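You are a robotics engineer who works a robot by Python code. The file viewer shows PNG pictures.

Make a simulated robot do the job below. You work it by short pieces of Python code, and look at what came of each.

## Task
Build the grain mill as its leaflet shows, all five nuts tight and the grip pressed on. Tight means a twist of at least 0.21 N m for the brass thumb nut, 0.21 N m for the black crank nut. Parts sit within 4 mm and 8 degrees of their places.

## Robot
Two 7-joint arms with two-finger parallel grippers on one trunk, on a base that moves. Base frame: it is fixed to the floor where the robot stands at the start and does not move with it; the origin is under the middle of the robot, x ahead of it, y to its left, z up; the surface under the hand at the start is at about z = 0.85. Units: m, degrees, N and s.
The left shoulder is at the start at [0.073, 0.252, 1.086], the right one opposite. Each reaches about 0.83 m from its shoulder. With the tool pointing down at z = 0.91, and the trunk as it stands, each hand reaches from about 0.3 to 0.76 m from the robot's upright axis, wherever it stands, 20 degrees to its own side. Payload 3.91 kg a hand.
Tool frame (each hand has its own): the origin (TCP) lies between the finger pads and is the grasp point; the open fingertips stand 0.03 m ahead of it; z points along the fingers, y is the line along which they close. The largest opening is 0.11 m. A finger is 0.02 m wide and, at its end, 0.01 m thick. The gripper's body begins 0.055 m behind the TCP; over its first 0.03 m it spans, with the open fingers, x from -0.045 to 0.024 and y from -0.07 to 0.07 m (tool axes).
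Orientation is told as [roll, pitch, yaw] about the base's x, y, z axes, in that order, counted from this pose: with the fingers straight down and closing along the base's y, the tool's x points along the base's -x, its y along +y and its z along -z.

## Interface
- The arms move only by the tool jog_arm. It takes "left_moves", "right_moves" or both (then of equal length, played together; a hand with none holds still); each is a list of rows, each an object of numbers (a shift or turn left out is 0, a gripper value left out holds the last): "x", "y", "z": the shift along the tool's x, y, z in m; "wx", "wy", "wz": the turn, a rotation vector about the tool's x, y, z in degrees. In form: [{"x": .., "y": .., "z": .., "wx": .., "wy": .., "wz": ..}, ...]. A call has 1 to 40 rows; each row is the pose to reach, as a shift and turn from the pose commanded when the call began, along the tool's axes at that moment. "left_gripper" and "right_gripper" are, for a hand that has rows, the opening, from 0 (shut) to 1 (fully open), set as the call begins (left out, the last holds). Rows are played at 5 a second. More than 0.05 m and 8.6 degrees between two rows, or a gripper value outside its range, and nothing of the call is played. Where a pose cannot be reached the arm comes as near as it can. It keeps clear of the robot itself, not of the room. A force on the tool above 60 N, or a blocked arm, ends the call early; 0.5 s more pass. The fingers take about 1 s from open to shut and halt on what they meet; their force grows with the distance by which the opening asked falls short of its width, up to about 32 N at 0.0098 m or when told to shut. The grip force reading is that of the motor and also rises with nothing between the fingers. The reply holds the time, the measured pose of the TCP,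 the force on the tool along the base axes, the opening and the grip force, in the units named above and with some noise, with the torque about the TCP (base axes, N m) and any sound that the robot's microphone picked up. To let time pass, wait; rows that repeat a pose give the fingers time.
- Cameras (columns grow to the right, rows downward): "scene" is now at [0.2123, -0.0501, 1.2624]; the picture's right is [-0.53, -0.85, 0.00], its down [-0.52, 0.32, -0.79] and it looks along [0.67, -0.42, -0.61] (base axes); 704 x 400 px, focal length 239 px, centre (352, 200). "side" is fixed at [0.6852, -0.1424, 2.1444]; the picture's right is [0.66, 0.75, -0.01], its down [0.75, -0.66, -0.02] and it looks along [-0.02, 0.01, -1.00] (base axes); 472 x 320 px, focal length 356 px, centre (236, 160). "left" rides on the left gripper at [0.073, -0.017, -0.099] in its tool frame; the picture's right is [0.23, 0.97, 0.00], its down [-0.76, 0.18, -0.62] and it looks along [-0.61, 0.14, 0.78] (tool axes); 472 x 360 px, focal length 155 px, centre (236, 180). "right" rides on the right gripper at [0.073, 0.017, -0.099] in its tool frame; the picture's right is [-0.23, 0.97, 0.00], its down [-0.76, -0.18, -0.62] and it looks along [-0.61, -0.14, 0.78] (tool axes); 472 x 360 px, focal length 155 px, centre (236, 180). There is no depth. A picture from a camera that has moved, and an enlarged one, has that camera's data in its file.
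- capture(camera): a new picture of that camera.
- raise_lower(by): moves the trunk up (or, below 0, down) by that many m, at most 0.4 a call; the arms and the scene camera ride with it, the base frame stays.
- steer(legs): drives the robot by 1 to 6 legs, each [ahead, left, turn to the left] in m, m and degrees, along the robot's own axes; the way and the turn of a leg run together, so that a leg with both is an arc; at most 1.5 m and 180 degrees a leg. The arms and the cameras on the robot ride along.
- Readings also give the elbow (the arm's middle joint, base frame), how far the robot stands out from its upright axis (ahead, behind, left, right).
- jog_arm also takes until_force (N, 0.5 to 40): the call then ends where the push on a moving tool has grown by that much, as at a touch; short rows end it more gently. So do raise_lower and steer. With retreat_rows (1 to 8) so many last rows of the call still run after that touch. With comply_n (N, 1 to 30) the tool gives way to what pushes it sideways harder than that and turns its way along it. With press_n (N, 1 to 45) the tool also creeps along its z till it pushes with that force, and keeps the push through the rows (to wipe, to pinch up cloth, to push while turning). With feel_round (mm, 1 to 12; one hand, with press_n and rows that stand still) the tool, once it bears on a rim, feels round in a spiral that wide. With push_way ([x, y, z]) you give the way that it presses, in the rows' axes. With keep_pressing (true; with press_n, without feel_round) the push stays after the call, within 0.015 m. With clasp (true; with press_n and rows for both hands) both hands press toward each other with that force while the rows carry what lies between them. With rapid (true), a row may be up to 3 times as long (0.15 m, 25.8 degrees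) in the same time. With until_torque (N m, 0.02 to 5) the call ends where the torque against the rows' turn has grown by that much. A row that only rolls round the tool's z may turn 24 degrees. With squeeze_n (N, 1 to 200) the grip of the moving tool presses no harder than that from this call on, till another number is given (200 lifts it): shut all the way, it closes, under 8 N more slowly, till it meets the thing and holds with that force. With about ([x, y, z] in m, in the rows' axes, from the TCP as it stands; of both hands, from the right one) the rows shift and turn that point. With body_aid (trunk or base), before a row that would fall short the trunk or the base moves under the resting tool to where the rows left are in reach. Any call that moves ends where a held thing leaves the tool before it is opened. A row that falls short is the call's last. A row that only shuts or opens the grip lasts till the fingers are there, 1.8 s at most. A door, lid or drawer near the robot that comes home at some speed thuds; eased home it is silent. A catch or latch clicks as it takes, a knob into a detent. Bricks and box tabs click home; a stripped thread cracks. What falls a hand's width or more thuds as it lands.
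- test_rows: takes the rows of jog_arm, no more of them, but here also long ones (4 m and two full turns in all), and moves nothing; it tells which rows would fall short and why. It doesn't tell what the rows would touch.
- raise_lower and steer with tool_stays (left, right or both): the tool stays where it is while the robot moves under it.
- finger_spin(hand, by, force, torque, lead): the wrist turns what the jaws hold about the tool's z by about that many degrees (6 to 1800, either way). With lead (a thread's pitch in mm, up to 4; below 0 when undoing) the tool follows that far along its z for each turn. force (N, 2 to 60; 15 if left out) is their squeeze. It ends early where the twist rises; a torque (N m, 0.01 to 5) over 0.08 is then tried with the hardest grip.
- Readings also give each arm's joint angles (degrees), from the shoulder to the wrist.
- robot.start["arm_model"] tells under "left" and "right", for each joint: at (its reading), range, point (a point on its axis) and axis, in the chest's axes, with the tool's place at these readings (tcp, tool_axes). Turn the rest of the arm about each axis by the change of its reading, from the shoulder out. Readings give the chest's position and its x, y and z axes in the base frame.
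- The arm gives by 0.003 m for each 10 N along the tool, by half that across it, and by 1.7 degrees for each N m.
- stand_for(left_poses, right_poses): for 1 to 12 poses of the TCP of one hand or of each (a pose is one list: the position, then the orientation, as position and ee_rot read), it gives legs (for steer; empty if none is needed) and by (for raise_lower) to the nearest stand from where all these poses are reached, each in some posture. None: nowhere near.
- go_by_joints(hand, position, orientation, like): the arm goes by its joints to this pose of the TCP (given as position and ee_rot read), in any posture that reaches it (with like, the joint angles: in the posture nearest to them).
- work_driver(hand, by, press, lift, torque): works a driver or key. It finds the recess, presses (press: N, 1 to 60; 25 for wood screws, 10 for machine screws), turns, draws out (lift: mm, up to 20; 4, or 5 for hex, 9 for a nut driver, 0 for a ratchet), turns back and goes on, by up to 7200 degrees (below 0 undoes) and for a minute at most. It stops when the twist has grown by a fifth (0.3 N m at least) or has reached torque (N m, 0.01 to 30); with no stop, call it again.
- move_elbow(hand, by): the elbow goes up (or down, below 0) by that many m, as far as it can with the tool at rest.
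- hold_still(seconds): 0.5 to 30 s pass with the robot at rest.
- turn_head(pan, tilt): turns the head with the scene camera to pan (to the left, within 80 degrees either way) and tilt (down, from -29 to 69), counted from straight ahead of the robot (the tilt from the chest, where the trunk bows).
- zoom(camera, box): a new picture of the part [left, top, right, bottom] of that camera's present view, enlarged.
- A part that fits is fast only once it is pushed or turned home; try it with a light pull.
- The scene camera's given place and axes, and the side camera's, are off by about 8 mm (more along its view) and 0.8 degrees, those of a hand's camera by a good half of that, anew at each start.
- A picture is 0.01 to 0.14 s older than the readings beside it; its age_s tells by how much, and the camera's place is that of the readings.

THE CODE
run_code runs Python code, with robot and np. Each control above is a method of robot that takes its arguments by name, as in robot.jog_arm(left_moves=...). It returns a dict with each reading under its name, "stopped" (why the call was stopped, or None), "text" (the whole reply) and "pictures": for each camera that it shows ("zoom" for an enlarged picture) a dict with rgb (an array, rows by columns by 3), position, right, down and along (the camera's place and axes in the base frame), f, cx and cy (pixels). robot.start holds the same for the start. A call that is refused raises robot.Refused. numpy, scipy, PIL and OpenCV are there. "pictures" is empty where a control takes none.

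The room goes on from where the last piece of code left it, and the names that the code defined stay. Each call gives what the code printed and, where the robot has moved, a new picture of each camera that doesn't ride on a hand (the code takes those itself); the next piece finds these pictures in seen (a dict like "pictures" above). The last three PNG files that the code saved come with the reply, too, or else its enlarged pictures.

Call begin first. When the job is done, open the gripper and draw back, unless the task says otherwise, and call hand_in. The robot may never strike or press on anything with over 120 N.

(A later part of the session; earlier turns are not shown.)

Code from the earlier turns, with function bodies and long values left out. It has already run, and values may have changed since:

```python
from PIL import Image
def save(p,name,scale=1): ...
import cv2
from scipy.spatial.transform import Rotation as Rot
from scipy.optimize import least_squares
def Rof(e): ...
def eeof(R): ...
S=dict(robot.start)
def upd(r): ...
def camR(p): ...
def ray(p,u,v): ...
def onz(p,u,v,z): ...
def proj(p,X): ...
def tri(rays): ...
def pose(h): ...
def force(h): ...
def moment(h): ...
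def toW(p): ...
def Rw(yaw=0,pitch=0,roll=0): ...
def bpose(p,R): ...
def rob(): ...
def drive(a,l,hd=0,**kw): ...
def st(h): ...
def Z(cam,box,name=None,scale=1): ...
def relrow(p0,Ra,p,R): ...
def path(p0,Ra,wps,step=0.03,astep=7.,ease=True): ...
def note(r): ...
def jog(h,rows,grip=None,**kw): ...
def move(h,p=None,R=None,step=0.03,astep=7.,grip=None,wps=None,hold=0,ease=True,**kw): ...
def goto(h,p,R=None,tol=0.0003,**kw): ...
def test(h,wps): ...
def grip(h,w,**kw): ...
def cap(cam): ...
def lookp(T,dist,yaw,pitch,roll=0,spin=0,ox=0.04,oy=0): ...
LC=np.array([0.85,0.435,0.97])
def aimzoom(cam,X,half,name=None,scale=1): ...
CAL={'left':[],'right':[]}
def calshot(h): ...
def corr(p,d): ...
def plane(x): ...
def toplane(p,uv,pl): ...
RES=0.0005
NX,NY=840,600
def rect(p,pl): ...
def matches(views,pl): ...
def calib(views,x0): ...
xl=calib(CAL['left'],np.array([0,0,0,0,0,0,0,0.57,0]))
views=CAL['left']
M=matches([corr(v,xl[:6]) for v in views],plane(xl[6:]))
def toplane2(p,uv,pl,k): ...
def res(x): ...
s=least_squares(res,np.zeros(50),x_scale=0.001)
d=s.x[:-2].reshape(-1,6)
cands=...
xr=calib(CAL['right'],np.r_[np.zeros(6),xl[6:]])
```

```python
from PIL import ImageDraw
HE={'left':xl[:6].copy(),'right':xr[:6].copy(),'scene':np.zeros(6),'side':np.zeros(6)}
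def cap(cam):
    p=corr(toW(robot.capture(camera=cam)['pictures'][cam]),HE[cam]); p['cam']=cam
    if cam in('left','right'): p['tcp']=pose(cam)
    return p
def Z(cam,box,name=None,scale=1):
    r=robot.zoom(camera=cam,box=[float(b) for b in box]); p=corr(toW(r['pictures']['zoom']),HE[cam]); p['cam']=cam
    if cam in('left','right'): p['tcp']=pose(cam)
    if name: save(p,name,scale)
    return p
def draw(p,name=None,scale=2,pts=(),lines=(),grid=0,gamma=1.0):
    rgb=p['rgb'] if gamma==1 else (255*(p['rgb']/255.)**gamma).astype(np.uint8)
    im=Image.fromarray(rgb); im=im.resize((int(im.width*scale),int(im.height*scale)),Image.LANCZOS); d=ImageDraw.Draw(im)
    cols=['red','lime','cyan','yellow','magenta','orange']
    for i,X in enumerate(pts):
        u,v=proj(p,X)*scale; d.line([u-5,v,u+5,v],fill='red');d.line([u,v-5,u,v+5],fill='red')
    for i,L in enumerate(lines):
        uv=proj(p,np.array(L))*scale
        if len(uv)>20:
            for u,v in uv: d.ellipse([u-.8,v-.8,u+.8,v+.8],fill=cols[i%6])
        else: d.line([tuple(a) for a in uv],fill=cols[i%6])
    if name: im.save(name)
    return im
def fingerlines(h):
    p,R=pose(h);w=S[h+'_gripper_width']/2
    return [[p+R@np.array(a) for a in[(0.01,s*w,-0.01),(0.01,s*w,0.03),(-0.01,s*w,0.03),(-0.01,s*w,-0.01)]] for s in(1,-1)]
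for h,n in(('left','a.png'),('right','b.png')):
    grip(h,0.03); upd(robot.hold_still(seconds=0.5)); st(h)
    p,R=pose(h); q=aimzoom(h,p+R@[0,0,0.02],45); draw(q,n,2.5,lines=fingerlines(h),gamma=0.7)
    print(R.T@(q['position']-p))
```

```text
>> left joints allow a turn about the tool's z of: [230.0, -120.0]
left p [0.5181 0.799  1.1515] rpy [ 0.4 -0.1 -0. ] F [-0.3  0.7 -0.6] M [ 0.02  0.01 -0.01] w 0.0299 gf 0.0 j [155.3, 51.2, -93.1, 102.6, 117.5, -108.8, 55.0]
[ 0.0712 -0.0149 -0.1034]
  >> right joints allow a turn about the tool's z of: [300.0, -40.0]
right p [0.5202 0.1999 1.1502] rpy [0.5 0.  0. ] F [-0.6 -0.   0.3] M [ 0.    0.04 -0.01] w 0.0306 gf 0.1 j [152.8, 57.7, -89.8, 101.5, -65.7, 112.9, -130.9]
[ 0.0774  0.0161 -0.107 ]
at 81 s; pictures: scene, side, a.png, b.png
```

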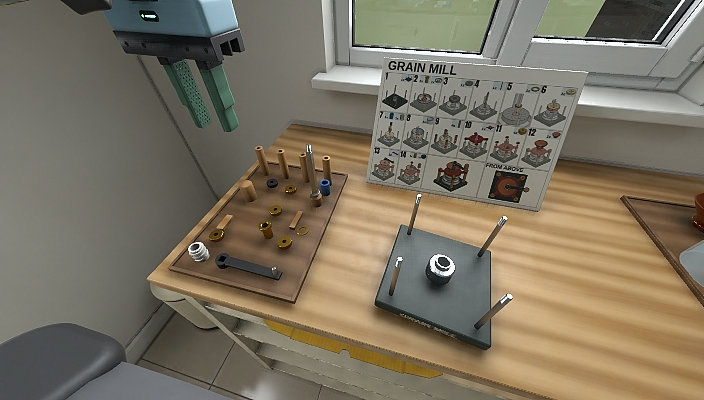

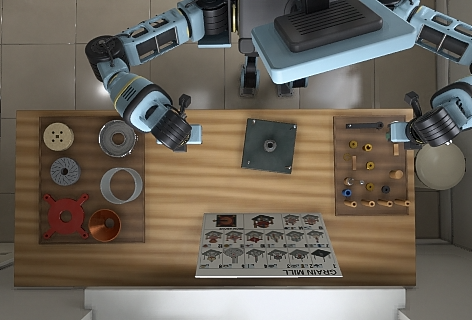

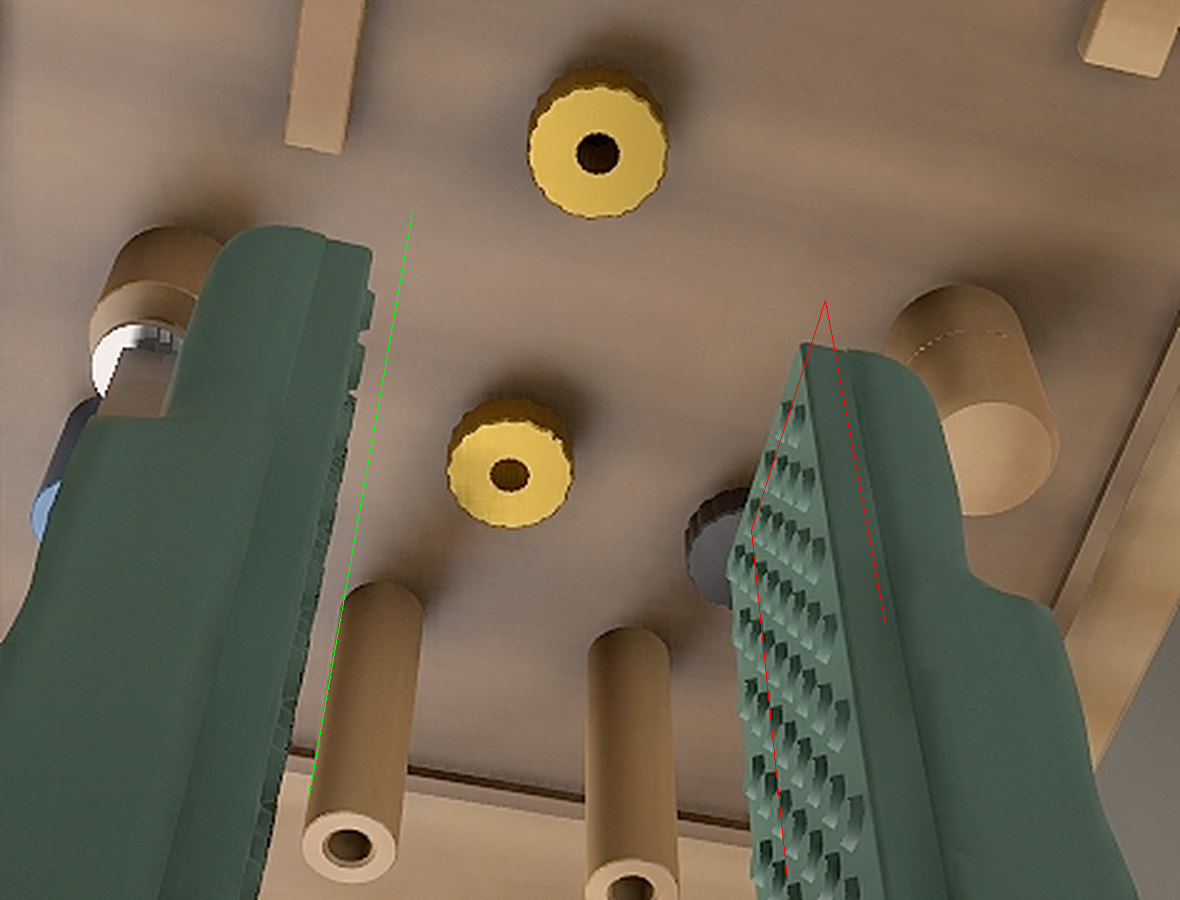

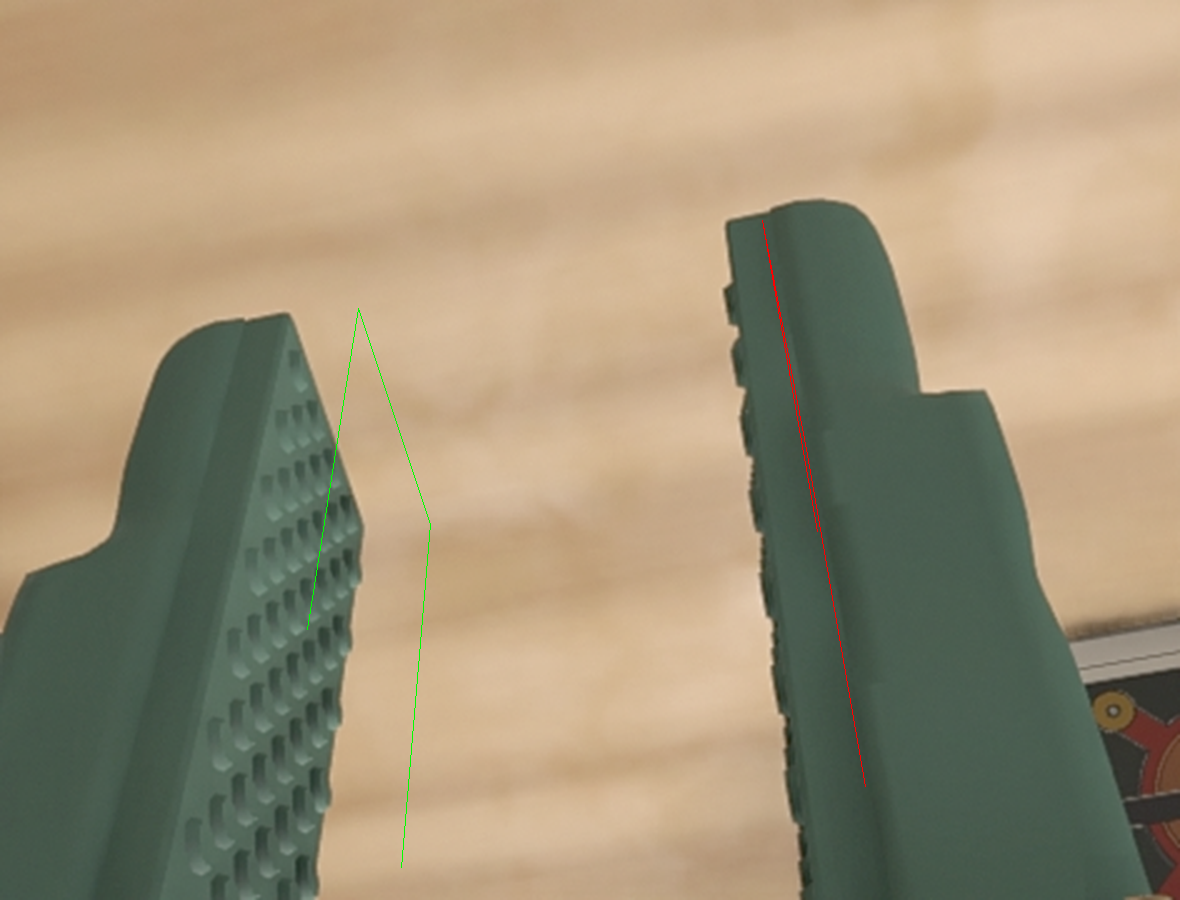

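```python
FING={'left':[],'right':[]}
for h,n in(('left','a.png'),('right','b.png')):
    ims=[]
    for w in(0.0,0.06,0.11):
        grip(h,w); upd(robot.hold_still(seconds=0.5)); print(h,S[h+'_gripper_width'])
        p,R=pose(h); q=aimzoom(h,p+R@[0,0,0.02],90); q['w']=S[h+'_gripper_width'];FING[h].append(q); ims.append(np.array(draw(q,None,1.5,lines=fingerlines(h),gamma=0.7)))
    q=cap(h); ims.append(np.array(draw(q,None,1.5,lines=fingerlines(h),gamma=0.7)))
    Image.fromarray(np.vstack([np.hstack(ims[:2]),np.hstack(ims[2:])])).save(n)
```

```text
>> left joints allow a turn about the tool's z of: [230.0, -120.0]
left 0.0
  >> left joints allow a turn about the tool's z of: [230.0, -120.0]
left 0.06
  >> left joints allow a turn about the tool's z of: [230.0, -120.0]
left 0.1099
  >> right joints allow a turn about the tool's z of: [300.0, -40.0]
right 0.0
  >> right joints allow a turn about the tool's z of: [300.0, -40.0]
right 0.0597
  >> right joints allow a turn about the tool's z of: [300.0, -40.0]
right 0.1102
at 89 s; pictures: scene, side, a.png, b.png
```

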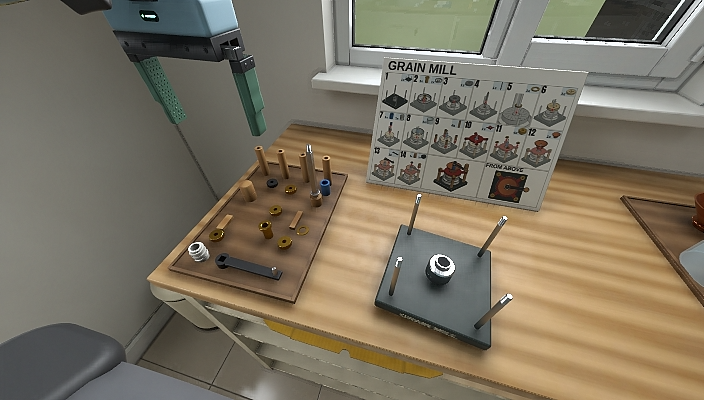

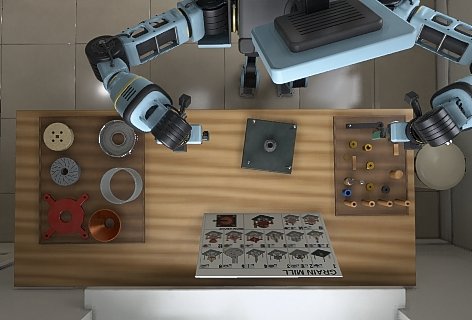

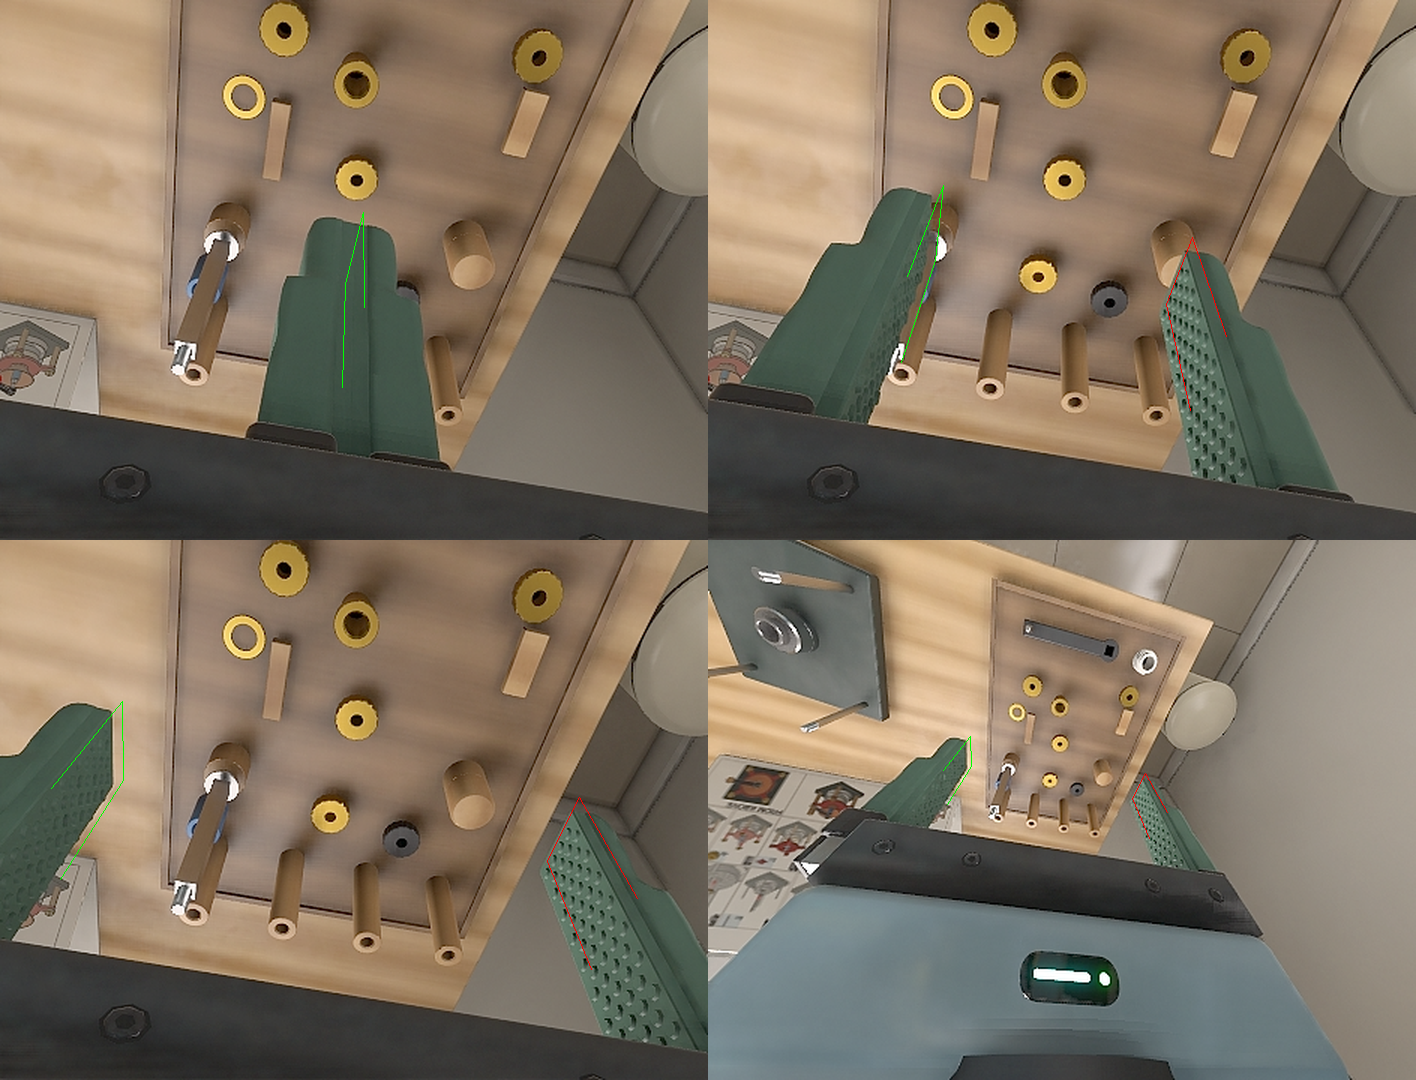

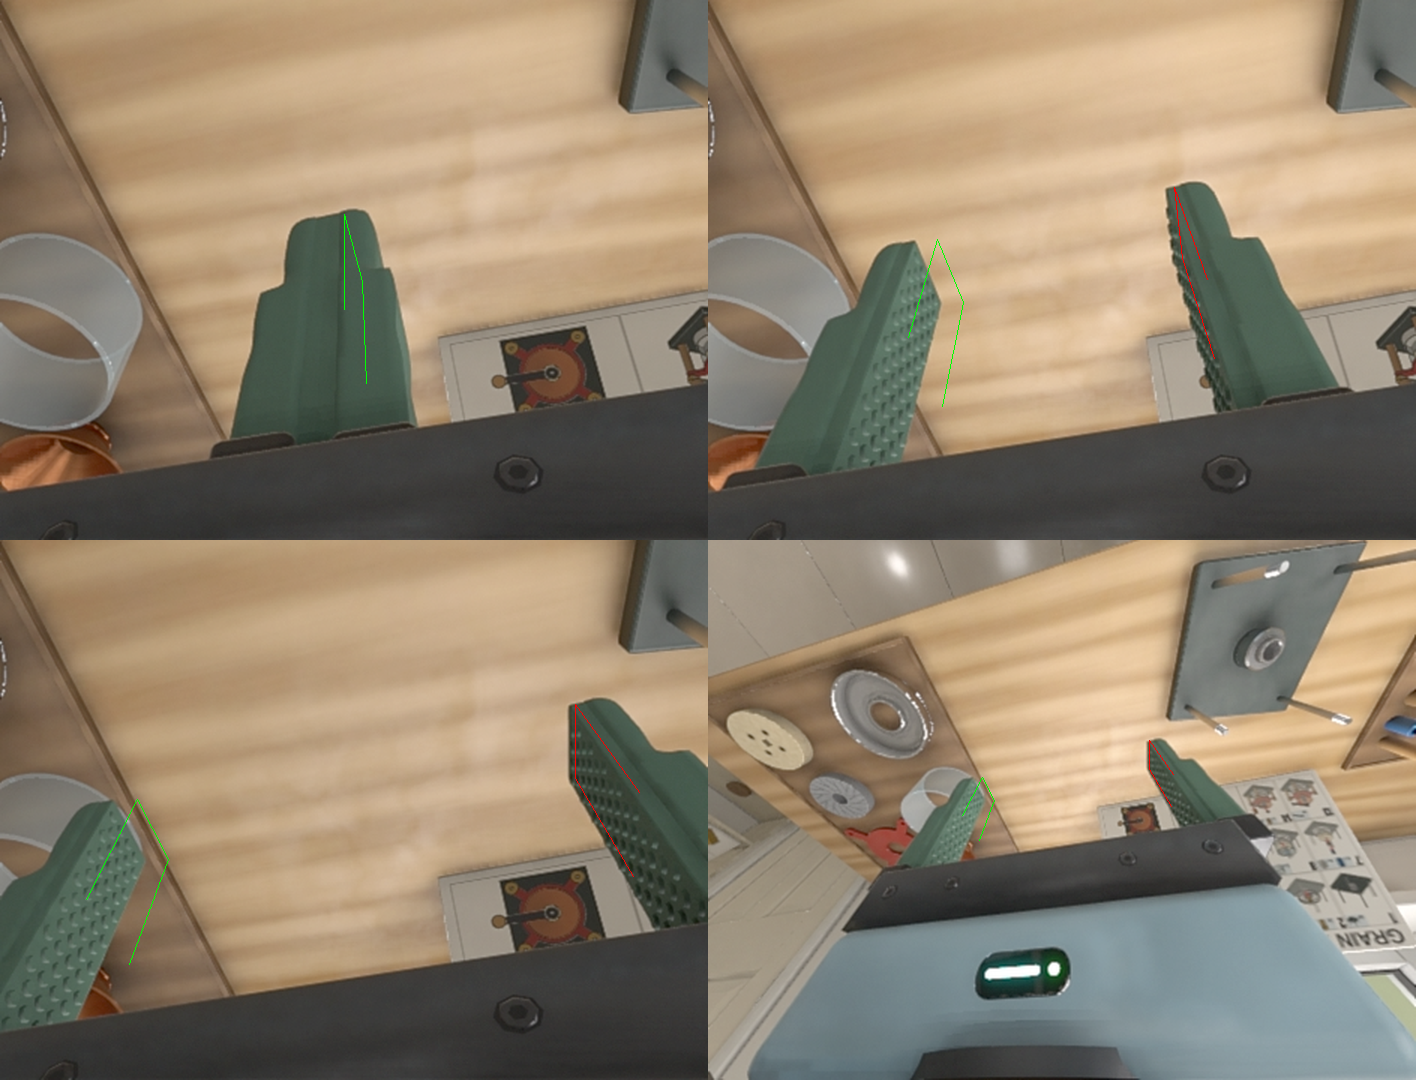

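```python
def rawzoom(cam,X,half):
    sv=HE[cam].copy(); HE[cam]=np.zeros(6); q=aimzoom(cam,X,half); HE[cam]=sv
    q['j']=np.array(S[cam+'_joint angles']); q['chest']=(S['chest position'],S['chest axes']); return q
SP={'left':[],'right':[]}
def spintest(h,yaw,spins):
    p,R=lookp(LC,0.24,yaw,-45,ox=0)
    move(h,p,R)
    for s in spins:
        move(h,p,R@Rot.from_euler('z',s,degrees=True).as_matrix(),astep=8); upd(robot.hold_still(seconds=1)); st(h)
        SP[h].append(rawzoom(h,LC,90))
    move(h,p,R)
spintest('right',15,[-35,0,40,80,120,160,120,80,40])
move('right',[0.52,0.2,1.15],Rw(0))
spintest('left',-15,[-100,-60,-20,20,60,100,140,60])
move('left',[0.52,0.80,1.15],Rw(0))
ims=[q['rgb'] for q in SP['left']+SP['right']]
while len(ims)%4: ims.append(ims[0]*0)
Image.fromarray(np.vstack([np.hstack(ims[i:i+4]) for i in range(0,len(ims),4)])).resize((944,900)).save('a.png')
```

```text
>> right joints allow a turn about the tool's z of: [330.0, -40.0]
  >> right joints allow a turn about the tool's z of: [360.0, -10.0]
right p [0.69   0.3909 1.1402] rpy [-29.5 -35.4  59.5] F [ 0.3 -0.  -0.4] M [ 0.04 -0.    0.03] w 0.1102 gf 0.0 j [146.0, 37.1, -93.4, 99.8, -102.1, 69.1, -161.8]
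  >> right joints allow a turn about the tool's z of: [330.0, -40.0]
right p [0.6845 0.3901 1.1373] rpy [ -0.2 -45.3  15.5] F [ 1.3 -0.2  0. ] M [ 0.    0.   -0.05] w 0.1102 gf 0.2 j [145.3, 37.7, -91.8, 101.3, -103.2, 70.3, -126.6]
  >> right joints allow a turn about the tool's z of: [290.0, -80.0]
right p [0.6863 0.3919 1.1404] rpy [ 32.6 -33.2 -34.6] F [-0.3  0.1 -0.1] M [-0.01  0.01  0.03] w 0.1102 gf 0.0 j [142.6, 37.0, -88.0, 100.4, -104.7, 73.0, -87.5]
  >> right joints allow a turn about the tool's z of: [250.0, -120.0]
right p [0.686  0.3895 1.1408] rpy [ 44.2  -6.8 -68. ] F [-0.4  1.  -0.5] M [-0.04 -0.    0.04] w 0.1102 gf 0.1 j [139.5, 37.2, -84.7, 100.3, -105.7, 75.0, -47.8]
  >> right joints allow a turn about the tool's z of: [210.0, -160.0]
right p [0.6864 0.392  1.1396] rpy [ 41.   21.  -97.3] F [ 0.6  0.1 -0.1] M [ 0.01 -0.01 -0.03] w 0.1102 gf 0.1 j [136.0, 36.9, -80.4, 100.8, -108.5, 77.3, -8.2]
  >> right joints allow a turn about the tool's z of: [170.0, -200.0]
right p [0.6863 0.3897 1.141 ] rpy [  18.9   41.8 -137.7] F [ 0.  -0.6 -0.1] M [-0.02  0.02  0.03] w 0.1102 gf 0.0 j [134.7, 36.6, -77.5, 100.6, -109.1, 79.3, 30.6]
  >> right joints allow a turn about the tool's z of: [210.0, -160.0]
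right p [0.6867 0.3922 1.1379] rpy [ 40.7  20.7 -97.4] F [-0.6 -0.1  0.4] M [ 0.01 -0.    0.01] w 0.1102 gf 0.1 j [137.4, 36.7, -81.9, 100.5, -107.6, 76.8, -8.1]
  >> right joints allow a turn about the tool's z of: [250.0, -120.0]
right p [0.6849 0.3919 1.1383] rpy [ 44.7  -7.1 -68.2] F [-0.6 -0.  -0.2] M [ 0.01  0.02 -0.01] w 0.1102 gf 0.1 j [139.6, 37.0, -84.6, 100.8, -106.6, 75.1, -47.3]
  >> right joints allow a turn about the tool's z of: [290.0, -80.0]
right p [0.6873 0.3906 1.1412] rpy [ 32.7 -32.6 -34.5] F [ 0.1 -0.1  0.8] M [-0.03  0.03  0.05] w 0.1102 gf 0.1 j [142.6, 37.2, -88.0, 100.1, -104.0, 72.7, -87.9]
  >> right joints allow a turn about the tool's z of: [330.0, -40.0]
  >> right joints allow a turn about the tool's z of: [300.0, -40.0]
  >> left joints allow a turn about the tool's z of: [230.0, -110.0]
  >> left joints allow a turn about the tool's z of: [330.0, -10.0]
left p [0.6887 0.4811 1.1384] rpy [-44.8   7.1  82.3] F [-0.5 -0.3 -0.1] M [-0.03  0.04 -0.02] w 0.1099 gf 0.1 j [141.7, 9.2, -87.6, 82.7, 71.0, -75.8, 162.6]
  >> left joints allow a turn about the tool's z of: [290.0, -50.0]
left p [0.6838 0.478  1.1405] rpy [-40.5 -20.9  52.6] F [0.7 0.2 0.3] M [-0.02 -0.01 -0.01] w 0.1099 gf 0.0 j [144.8, 8.9, -91.4, 82.6, 74.7, -73.2, 123.1]
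  >> left joints allow a turn about the tool's z of: [250.0, -90.0]
left p [0.6867 0.4789 1.1396] rpy [-19.2 -41.6  12.4] F [ 0.1 -0.3  0.8] M [-0.02 -0.06 -0.01] w 0.1099 gf 0.0 j [146.6, 9.1, -94.2, 82.8, 76.4, -70.5, 84.1]
  >> left joints allow a turn about the tool's z of: [210.0, -130.0]
left p [0.6863 0.4787 1.14  ] rpy [ 19.1 -41.7 -42.5] F [-0.6  1.3  0.6] M [ 0.03 -0.    0.  ] w 0.1099 gf 0.1 j [148.6, 8.9, -96.7, 82.8, 78.3, -68.8, 44.4]
  >> left joints allow a turn about the tool's z of: [170.0, -170.0]
left p [0.6866 0.4797 1.1409] rpy [ 40.5 -20.9 -82.5] F [0.1 0.2 0.2] M [0.   0.03 0.02] w 0.1099 gf 0.1 j [150.0, 8.8, -98.6, 82.7, 80.2, -67.4, 4.8]
  >> left joints allow a turn about the tool's z of: [130.0, -210.0]
left p [0.6857 0.4777 1.1377] rpy [  45.     7.3 -111.9] F [0.6 0.2 0.9] M [ 0.01 -0.01 -0.03] w 0.1099 gf 0.0 j [150.8, 8.5, -100.5, 83.3, 80.3, -66.0, -34.1]
  >> left joints allow a turn about the tool's z of: [90.0, -250.0]
left p [0.6853 0.4802 1.1401] rpy [  32.4   32.3 -145.3] F [ 0.2  0.4 -0.6] M [-0.01  0.    0.  ] w 0.1099 gf 0.0 j [153.2, 8.4, -102.7, 82.8, 84.0, -64.2, -75.1]
  >> left joints allow a turn about the tool's z of: [170.0, -170.0]
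left p [0.6865 0.4789 1.1404] rpy [ 41.3 -20.6 -83.4] F [-0.3  0.4 -0.5] M [ 0.03 -0.02  0.03] w 0.1099 gf 0.0 j [150.4, 8.6, -99.2, 82.7, 80.1, -66.7, 4.5]
  >> left joints allow a turn about the tool's z of: [230.0, -110.0]
  >> left joints allow a turn about the tool's z of: [230.0, -120.0]
at 156 s; pictures: scene, side, a.png
```

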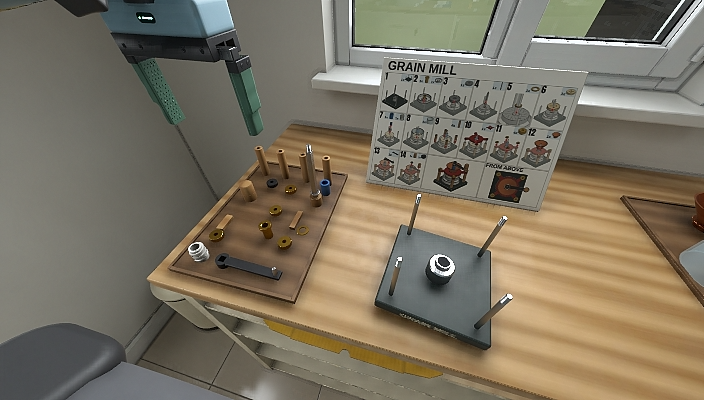

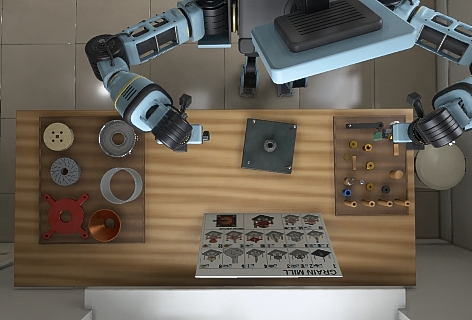

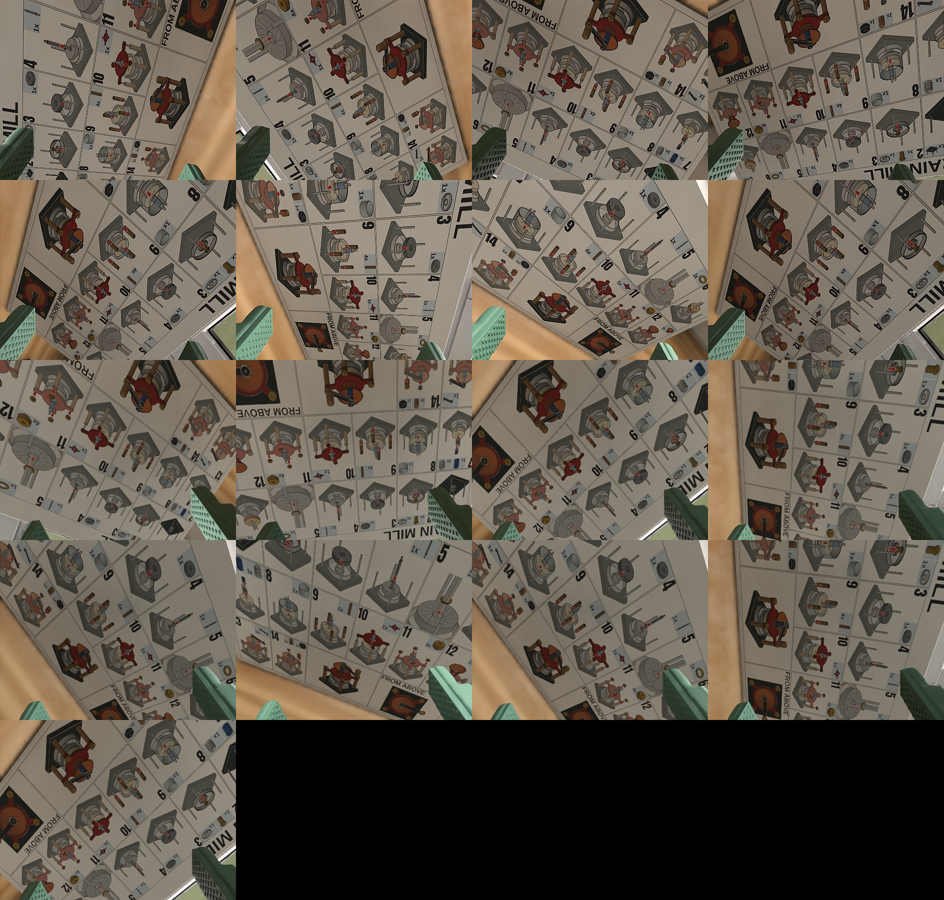

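```python
for h,x0 in(('left',xl),('right',xr)):
    print(h); x=calib(SP[h],x0); 
    print('both'); x2=calib(SP[h]+CAL[h],x0)
    for xx in (x0,x,x2):
        q=corr(SP[h][0],xx[:6]);p,R=SP[h][0]['tcp'];print(R.T@(q['position']-p), R.T@q['along'])
    if h=='left': xl2=x2
    else: xr2=x2
```

```text
left
28 19636 rms mm 0.9517039455271766 [-10.8436  21.9796 -30.7385] [ 0.1475  6.8538 -8.5342] [0.0343 0.5648 0.0546]
28 21436 rms mm 0.9462450263724977 [-11.5527  21.1451 -30.7274] [ 0.1241  7.1183 -8.8499] [0.0313 0.5667 0.0557]
0 2265 [-0.2139 -1.2413] [0.5625 0.6642]
1 2304 [0.5516 0.7977] [0.5241 0.7653]
2 2529 [-0.4628  0.1748] [0.5019 0.7646]
3 2581 [0.2773 0.0337] [0.5831 0.7807]
4 3140 [-0.4413 -1.2472] [0.5052 0.6156]
5 2649 [1.0357 1.3009] [0.4721 0.6606]
6 2895 [-0.5873 -0.0221] [0.5251 0.8055]
7 3073 [0.0035 0.3185] [0.5421 0.8249]
both
120 79136 rms mm 0.9013834851257247 [ 3.3197  2.6095 -1.5763] [ 0.2311 -0.0196  0.2507] [ 0.0152  0.5228 -0.0032]
120 81504 rms mm 0.8909314178829751 [ 3.2991  2.5925 -1.5498] [ 0.2296 -0.0156  0.2475] [ 0.0152  0.5229 -0.0031]
0 4375 [-0.4048 -0.5877] [0.507  0.7794]
1 4296 [1.1901 1.5708] [0.4259 0.6675]
2 5199 [0.0765 0.694 ] [0.5098 0.7307]
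3 5407 [0.3655 0.2211] [0.5051 0.75  ]
4 5650 [-0.1588 -1.5439] [0.4996 0.6412]
5 5098 [0.3818 1.3495] [0.5065 0.696 ]
6 5544 [-0.287  -0.2084] [0.5703 0.7819]
7 5961 [-0.4786  0.6358] [0.4498 0.8014]
8 5326 [ 0.0948 -0.3912] [0.4806 0.7259]
9 5131 [-0.1095 -0.2295] [0.5335 0.7733]
10 5181 [0.2802 0.4179] [0.5484 0.7626]
11 4174 [-0.4706 -0.4125] [0.5298 0.8015]
12 5921 [-0.6029 -0.0466] [0.5317 0.7641]
13 5596 [ 0.4082 -0.3677] [0.4718 0.7588]
14 4929 [-0.264  -0.1738] [0.5048 0.7431]
15 3716 [ 0.2245 -1.0129] [0.5295 0.7317]
[ 0.0731 -0.0138 -0.1029] [-0.6026  0.1403  0.7856]
[ 0.0736 -0.0289 -0.1373] [-0.5652  0.2585  0.7834]
[ 0.0734 -0.0136 -0.1029] [-0.6037  0.1406  0.7848]
right
36 37606 rms mm 0.9821353042758958 [ -34.1416  121.3908 -141.8368] [ -0.0127  17.5179 -22.2464] [0.1808 0.4591 0.1587]
36 34528 rms mm 0.9900584218342928 [ -34.7401  121.0155 -140.1304] [ -0.0645  17.9261 -22.7316] [0.1823 0.4593 0.1625]
0 3655 [ 0.6531 -0.4861] [0.7228 0.7106]
1 3935 [-1.6411  0.5868] [0.4514 0.6851]
2 4066 [-0.0326 -0.8031] [0.7603 0.6423]
3 3634 [1.0216 0.6609] [0.6027 0.6526]
4 3900 [ 0.0974 -0.3946] [0.6813 0.7464]
5 3725 [-0.0508  0.8159] [0.7278 0.7206]
6 3876 [-0.1202 -1.226 ] [0.7021 0.6104]
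7 3702 [-0.3246  0.6088] [0.7185 0.6762]
8 4035 [0.4876 0.3293] [0.8087 0.7624]
both
136 136022 rms mm 1.0659766164150069 [ 1.2052  3.1028 -7.7808] [-0.2587 -0.051   0.1777] [ 0.0166  0.5265 -0.0012]
136 135294 rms mm 1.06809447770048 [ 1.1514  3.0022 -7.7325] [-0.2733 -0.0419  0.1809] [ 0.0166  0.5261 -0.0011]
0 8472 [ 0.5491 -0.5742] [0.6573 0.8335]
1 9442 [-0.9717  1.7399] [0.6165 0.6948]
2 8672 [ 0.0352 -0.783 ] [0.7119 0.8016]
3 7194 [ 1.7706 -0.0335] [0.5572 0.824 ]
4 7649 [-0.6097 -0.0188] [0.7307 0.8999]
5 7487 [-0.7531  1.8205] [0.8041 0.7802]
6 7659 [ 0.9841 -1.4839] [0.6979 0.7947]
7 7200 [0.4769 0.7676] [0.7597 0.7924]
8 8567 [-0.4353 -0.7754] [0.7357 0.8174]
9 8716 [ 0.4291 -0.4235] [0.6568 0.8651]
10 7728 [-0.0906 -0.2903] [0.6848 0.8473]
11 7419 [-0.1659 -0.0058] [0.6986 0.8214]
12 7646 [-0.4895  0.5644] [0.672  0.8175]
13 8606 [ 0.0563 -0.336 ] [0.6829 0.8856]
14 7625 [-0.5435  0.0425] [0.6493 0.8303]
15 8240 [ 0.1546 -0.3087] [0.687  0.8533]
16 6972 [-0.1635  0.1773] [0.7172 0.8207]
[ 0.0797  0.0182 -0.1083] [-0.6133 -0.1405  0.7773]
[ 0.0771 -0.0178 -0.2853] [-0.6011  0.1669  0.7816]
[ 0.0784  0.0194 -0.1082] [-0.6104 -0.1441  0.7789]
at 156 s; pictures: none, as the robot has not moved
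```

```python
def tracks(views,pl,ref=None):
    # match every view with a reference mosaic, return plane pts & pixels
    ims=[];ms=[];uvs=[]
    for p in views:
        im,uv=rect(p,pl); H_,W_=p['rgb'].shape[:2]
        m=((uv[...,0]>8)&(uv[...,0]<W_-8)&(uv[...,1]>8)&(uv[...,1]<H_-8)); ims.append(im);ms.append(m);uvs.append(uv)
    return ims,ms,uvs
def freeBA(views,x,w=0.3):
    V0=[corr(v,x[:6]) for v in views]; pl=plane(x[6:]); M=matches(V0,pl); n=len(views)
    M=[(i,j,a[:150],b[:150]) if len(a)<=150 else (lambda k:(i,j,a[k],b[k]))(np.random.choice(len(a),150,replace=False)) for i,j,a,b in M]
    from scipy.sparse import lil_matrix
    N=sum(2*len(m[2]) for m in M); J=lil_matrix((N+6*n,6*n),dtype=int);k=0
    for i,j,a,b in M:
        J[k:k+2*len(a),6*i:6*i+6]=1;J[k:k+2*len(a),6*j:6*j+6]=1;k+=2*len(a)
    for i in range(6*n): J[N+i,i]=1
    def res(y):
        V=[corr(v,y[6*i:6*i+6]) for i,v in enumerate(V0)]
        return np.r_[np.concatenate([(toplane(V[i],a,pl)-toplane(V[j],b,pl)).ravel() for i,j,a,b in M])*1000,y*1000*w*np.tile([1,1,1,.3,.3,.3],n)]
    s=least_squares(res,np.zeros(6*n),x_scale=0.001,jac_sparsity=J); print('rms',np.sqrt((s.fun**2).mean()))
    return V0,[corr(v,s.x[6*i:6*i+6]) for i,v in enumerate(V0)]
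for h,x in(('left',xl2),('right',xr2)):
    V0,V=freeBA(SP[h],x)
    for a,b in zip(V0,V):
        p,R=a['tcp']; D=camR(b)@camR(a).T; pt=b['position']+D@(p-a['position'])
        print(h,'meas',(p*1000).round(1),'true',(pt*1000).round(1),'err',((pt-p)*1000).round(1),Rot.from_matrix(D).as_rotvec(degrees=True).round(2),'zdir meas',R[:,2].round(4),'true',(D@R[:,2]).round(4))
```

```text
rms 0.16852295720923566
left meas [ 688.7  481.1 1138.4] true [ 689.8  480.3 1137.9] err [ 1.2 -0.7 -0.5] [ 0.15 -0.    0.24] zdir meas [ 0.6865 -0.1813 -0.7041] true [ 0.6873 -0.1766 -0.7046]
left meas [ 683.8  478.  1140.5] true [ 683.2  479.  1139.3] err [-0.6  1.  -1.2] [0.06 0.   0.2 ] zdir meas [ 0.6807 -0.179  -0.7104] true [ 0.6814 -0.1759 -0.7107]
left meas [ 686.7  478.9 1139.6] true [ 687.4  479.3 1138.2] err [ 0.7  0.4 -1.4] [-0.04 -0.05  0.1 ] zdir meas [ 0.683  -0.1866 -0.7062] true [ 0.6839 -0.1858 -0.7055]
left meas [ 686.3  478.7 1140. ] true [ 686.7  480.  1140. ] err [0.3 1.2 0. ] [-0.08  0.08  0.01] zdir meas [ 0.6845 -0.1834 -0.7055] true [ 0.6835 -0.1843 -0.7063]
left meas [ 686.6  479.7 1140.9] true [ 688.7  479.6 1141.6] err [ 2.1 -0.1  0.7] [-0.04  0.08  0.04] zdir meas [ 0.6793 -0.1842 -0.7104] true [ 0.6784 -0.1842 -0.7113]
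left meas [ 685.7  477.7 1137.7] true [ 686.6  477.9 1136. ] err [ 0.9  0.2 -1.7] [ 0.02  0.13 -0.01] zdir meas [ 0.6896 -0.1804 -0.7014] true [ 0.6881 -0.1802 -0.703 ]
left meas [ 685.3  480.2 1140.1] true [ 686.7  479.5 1139.4] err [ 1.5 -0.7 -0.7] [0.05 0.15 0.08] zdir meas [ 0.676  -0.1837 -0.7137] true [ 0.6743 -0.182  -0.7156]
left meas [ 686.5  478.9 1140.4] true [ 687.3  478.9 1140.3] err [ 0.8 -0.  -0.1] [0.03 0.17 0.  ] zdir meas [ 0.686  -0.1867 -0.7032] true [ 0.684  -0.1862 -0.7054]
rms 0.1718469969774544
right meas [ 690.   390.9 1140.2] true [ 691.   393.4 1139.5] err [ 1.1  2.5 -0.7] [-0.11  0.05  0.09] zdir meas [ 0.6802  0.1845 -0.7095] true [ 0.6794  0.1841 -0.7103]
right meas [ 684.5  390.1 1137.3] true [ 684.8  391.1 1135.7] err [ 0.3  1.  -1.6] [-0.14  0.27  0.07] zdir meas [ 0.6859  0.1866 -0.7034] true [ 0.6825  0.1858 -0.707 ]
right meas [ 686.3  391.9 1140.4] true [ 688.4  392.9 1140.2] err [ 2.1  1.  -0.2] [0.06 0.27 0.18] zdir meas [ 0.6856  0.1815 -0.7049] true [ 0.6818  0.1845 -0.7079]
right meas [ 686.   389.5 1140.8] true [ 687.3  390.9 1140. ] err [ 1.3  1.4 -0.8] [0.26 0.26 0.4 ] zdir meas [ 0.6782  0.1825 -0.7119] true [ 0.6737  0.1904 -0.7142]
right meas [ 686.4  392.  1139.6] true [ 687.4  390.9 1137.8] err [ 1.  -1.1 -1.8] [0.3  0.08 0.43] zdir meas [ 0.6851  0.1849 -0.7046] true [ 0.6827  0.1938 -0.7047]
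right meas [ 686.3  389.7 1141. ] true [ 685.3  388.7 1138.6] err [-1.  -1.  -2.4] [ 0.26 -0.03  0.39] zdir meas [ 0.6844  0.1848 -0.7053] true [ 0.6835  0.1928 -0.7042]
right meas [ 686.7  392.2 1137.9] true [ 688.6  392.7 1137.1] err [ 1.9  0.5 -0.8] [0.26 0.09 0.44] zdir meas [ 0.6812  0.1818 -0.7092] true [ 0.6786  0.1903 -0.7095]
right meas [ 684.9  391.9 1138.3] true [ 685.6  392.5 1137.2] err [ 0.7  0.5 -1.1] [0.25 0.27 0.31] zdir meas [ 0.6857  0.1796 -0.7053] true [ 0.6812  0.1864 -0.7079]
right meas [ 687.3  390.6 1141.2] true [ 687.8  391.4 1142.1] err [0.5 0.8 0.9] [-0.07  0.24  0.22] zdir meas [ 0.6796  0.1884 -0.7089] true [ 0.6759  0.1901 -0.7121]
at 156 s; pictures: none, as the robot has not moved
```

```python
for h in('left','right'):
    Ts=[]
    for v in SP[h]+CAL[h]:
        p,R=v['tcp']; t=R.T@(v['position']-p); Q=R.T@camR(v); Ts.append((t,Q))
    Qm=Rot.from_matrix([q for t,q in Ts]).mean().as_matrix(); tm=np.mean([t for t,q in Ts],0); print(h,tm)
    for t,Q in Ts: print(((t-tm)*1000).round(1),Rot.from_matrix(Q@Qm.T).as_rotvec(degrees=True).round(2))
for h in('left','right'):
  for i in range(3):
    r=upd(robot.hold_still(seconds=0.5)); v=toW(robot.capture(camera=h)['pictures'][h]);p,R=pose(h);print(h,R.T@(v['position']-p),R.T@v['along'])
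```

```text
left [ 0.0733 -0.0165 -0.0991]
[ 0.4 -0.6 -1. ] [-0.05 -0.    0.07]
[-1.4 -2.7  0.5] [0.14 0.07 0.14]
[-1.  -0.3 -0.6] [-0.   -0.06  0.05]
[-0.7 -0.1  0.8] [-0.04 -0.05  0.01]
[ 1.7 -1.2  0.3] [-0.09 -0.02  0.07]
[ 1.9  1.8 -1.6] [ 0.13 -0.07 -0.13]
[ 1.8 -1.  -0.9] [-0.07 -0.06  0.03]
[0.2 0.7 0.7] [-0.05 -0.06 -0.08]
[-0.4 -0.2  0.4] [-0.07  0.07  0.03]
[-0.6  0.1  1.4] [ 0.06 -0.03 -0.03]
[-0.1  0.7 -0.5] [0.02 0.02 0.03]
[-1.   0.3 -0.3] [ 0.04  0.06 -0.07]
[-1.   0.6  1.6] [-0.1   0.02  0.02]
[0.6 0.5 0.4] [ 0.04 -0.03  0.06]
[ 0.1  2.  -1.3] [-0.01  0.05 -0.08]
[-0.6 -0.6  0.1] [ 0.06  0.1  -0.14]
right [ 0.0731  0.0167 -0.0999]
[ 3.2  1.  -0.4] [ 0.01 -0.02  0.09]
[-1.   0.4 -1.2] [ 0.02 -0.09  0.03]
[ 0.5 -0.8 -0.5] [0.02 0.04 0.02]
[-1.6 -0.4  0. ] [ 0.08 -0.01  0.11]
[-0.7  0.7 -0.5] [ 0.01 -0.03  0.04]
[0.1 0.5 0.5] [ 0.06  0.04 -0.02]
[-2.1 -0.6 -0.9] [-0.02  0.03  0.03]
[-1.2  1.2 -0.2] [ 0.03  0.03 -0.16]
[ 0.9 -0.6  1.3] [ 0.06 -0.01  0.1 ]
[ 0.1 -0.7 -1.2] [ 0.15  0.02 -0.05]
[0.5 1.2 0.6] [-0.06 -0.1  -0.04]
[-1.1 -0.6  0.9] [-0.13  0.14  0.05]
[ 0.6 -0.3  0.8] [-0.05 -0.08 -0.1 ]
[-0.1 -1.3  0.2] [-0.03 -0.02 -0.17]
[1.2 0.4 1.4] [-0.07 -0.09  0.01]
[ 1.7 -0.5  0.2] [-0.12  0.   -0.08]
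[-1.   0.3 -1. ] [0.04 0.16 0.13]
left [ 0.0736 -0.0172 -0.0992] [-0.6081  0.1407  0.7814]
left [ 0.0736 -0.0172 -0.0992] [-0.6082  0.1406  0.7813]
left [ 0.0736 -0.0172 -0.0992] [-0.6083  0.1406  0.7812]
right [ 0.0738  0.0142 -0.0997] [-0.6067 -0.1407  0.7824]
right [ 0.0738  0.0144 -0.0996] [-0.6067 -0.1421  0.7822]
right [ 0.0738  0.0144 -0.0996] [-0.6067 -0.1421  0.7822]
at 159 s; pictures: scene, side
```

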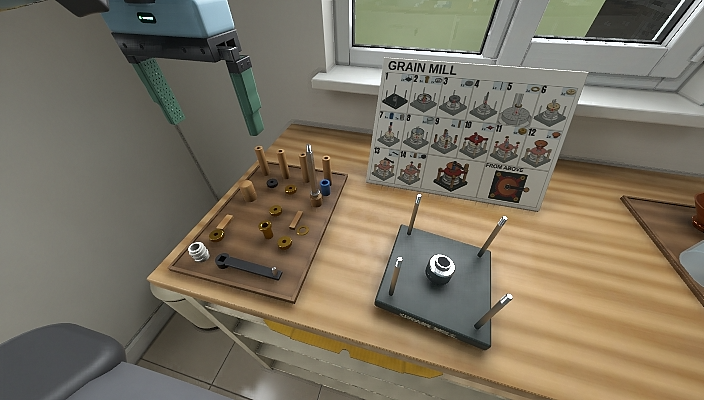

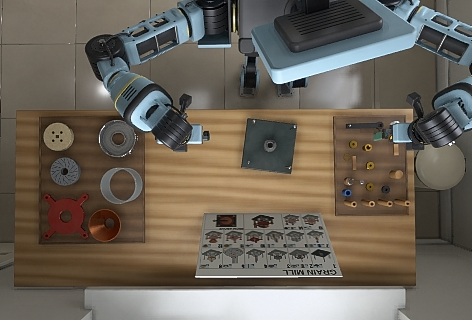

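```python
MOUNT={}
for h,x,yaw in(('left',xl2,-15),('right',xr2,15)):
    Ts=[]
    for v in SP[h]+CAL[h]:
        p,R=v['tcp']; v=corr(v,x[:6]); Ts.append((R.T@(v['position']-p),R.T@camR(v)))
    Qm=Rot.from_matrix([q for t,q in Ts]).mean().as_matrix(); tm=np.mean([t for t,q in Ts],0); MOUNT[h]=(tm,Qm); print(h,tm)
    V0,V=freeBA(SP[h],x,w=0.1); tgt=lookp(LC,0.24,yaw,-45,ox=0)[0]; prev=None
    for a,b in zip(V0,V):
        p,R=a['tcp']; Rt=camR(b)@Qm.T; pt=b['position']-Rt@tm
        if prev is not None: print('true step',((pt-prev[0])*1000).round(1),'cmd step',((tgt-prev[1])*1000).round(1),'diff',((pt-prev[0]-tgt+prev[1])*1000).round(1),' meas-true',((p-pt)*1000).round(1),'cam-true',((a['position']-b['position'])*1000).round(1))
        prev=(pt,p)
```

```text
left [ 0.073  -0.013  -0.1019]
rms 0.1684420594773829
true step [-2.5 -2.4  3. ] cmd step [-2.6 -2.1  1.3] diff [ 0.1 -0.3  1.7]  meas-true [-9.8 -2.   3.4] cam-true [-7.3 -2.9  5.3]
true step [ 2.3  0.2 -0.9] cmd step [ 2.3  0.9 -0.8] diff [-0.  -0.7 -0.1]  meas-true [-9.2 -1.3  3.4] cam-true [-8.8 -1.2  4.7]
true step [-0.4 -1.2  0.6] cmd step [-0.6 -0.   0.1] diff [ 0.2 -1.2  0.5]  meas-true [-9.1 -0.3  3.2] cam-true [-8.2 -0.9  3.1]
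true step [-0.5  0.2 -0.3] cmd step [-0.2  0.2 -0.3] diff [-0.3 -0.  -0. ]  meas-true [-8.4  0.4  4.4] cam-true [-9.2  1.6  2.8]
true step [-1.5 -1.6 -2.4] cmd step [-0.5 -0.7 -1.2] diff [-1.  -0.8 -1.2]  meas-true [-7.8 -0.   3.6] cam-true [-7.4  1.3  6. ]
true step [-1.   2.8  1.1] cmd step [0.4 1.3 2. ] diff [-1.4  1.5 -0.9]  meas-true [-7.2 -0.2  4.9] cam-true [-7.1  1.7  6. ]
true step [ 3.  -2.6  1.5] cmd step [ 0.8 -1.3 -0.4] diff [ 2.2 -1.3  1.9]  meas-true [-8.9  1.1  3.7] cam-true [-7.9  1.5  3.4]
right [ 0.0752  0.0184 -0.1078]
rms 0.165967147884459
true step [-3.8 -1.4 -0.2] cmd step [-3.9  0.2 -0.5] diff [ 0.1 -1.6  0.3]  meas-true [-8.7 -2.4  3. ] cam-true [-9. -2.  4.]
true step [ 2.8 -0.5  1.9] cmd step [1.5 0.9 2.4] diff [ 1.2 -1.5 -0.5]  meas-true [-9.7 -0.1  4.2] cam-true [-10.7  -0.1   3. ]
true step [-1.1 -3.6 -1.2] cmd step [-0.2 -0.9 -0.7] diff [-0.9 -2.8 -0.5]  meas-true [-8.9  1.1  5.8] cam-true [-8.8  0.6  4.7]
true step [-1.   1.1 -2.3] cmd step [ 0.1  1.5 -1.1] diff [-1.1 -0.5 -1.2]  meas-true [-7.5  2.5  6.9] cam-true [-7.4  2.6  7. ]
true step [-2.2 -0.3 -0.4] cmd step [-0.3 -0.9  0.1] diff [-1.9  0.7 -0.6]  meas-true [-5.3  0.5  8.7] cam-true [-4.7  1.2  8.5]
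true step [ 2.1  1.1 -1.2] cmd step [-0.3  1.3 -1.3] diff [ 2.4 -0.2  0.1]  meas-true [-7.1  1.8  6.8] cam-true [-8.2  1.   6. ]
true step [0.5 0.6 2.6] cmd step [-0.6 -1.1  1.8] diff [1.1 1.7 0.8]  meas-true [-9.4  1.   4.6] cam-true [-8.3  1.3  5. ]
true step [2.  0.1 3. ] cmd step [ 1.1 -0.9  1.4] diff [0.8 1.  1.6]  meas-true [-9.  -0.5  4.5] cam-true [-9.   0.   2.1]
at 159 s; pictures: none, as the robot has not moved
```

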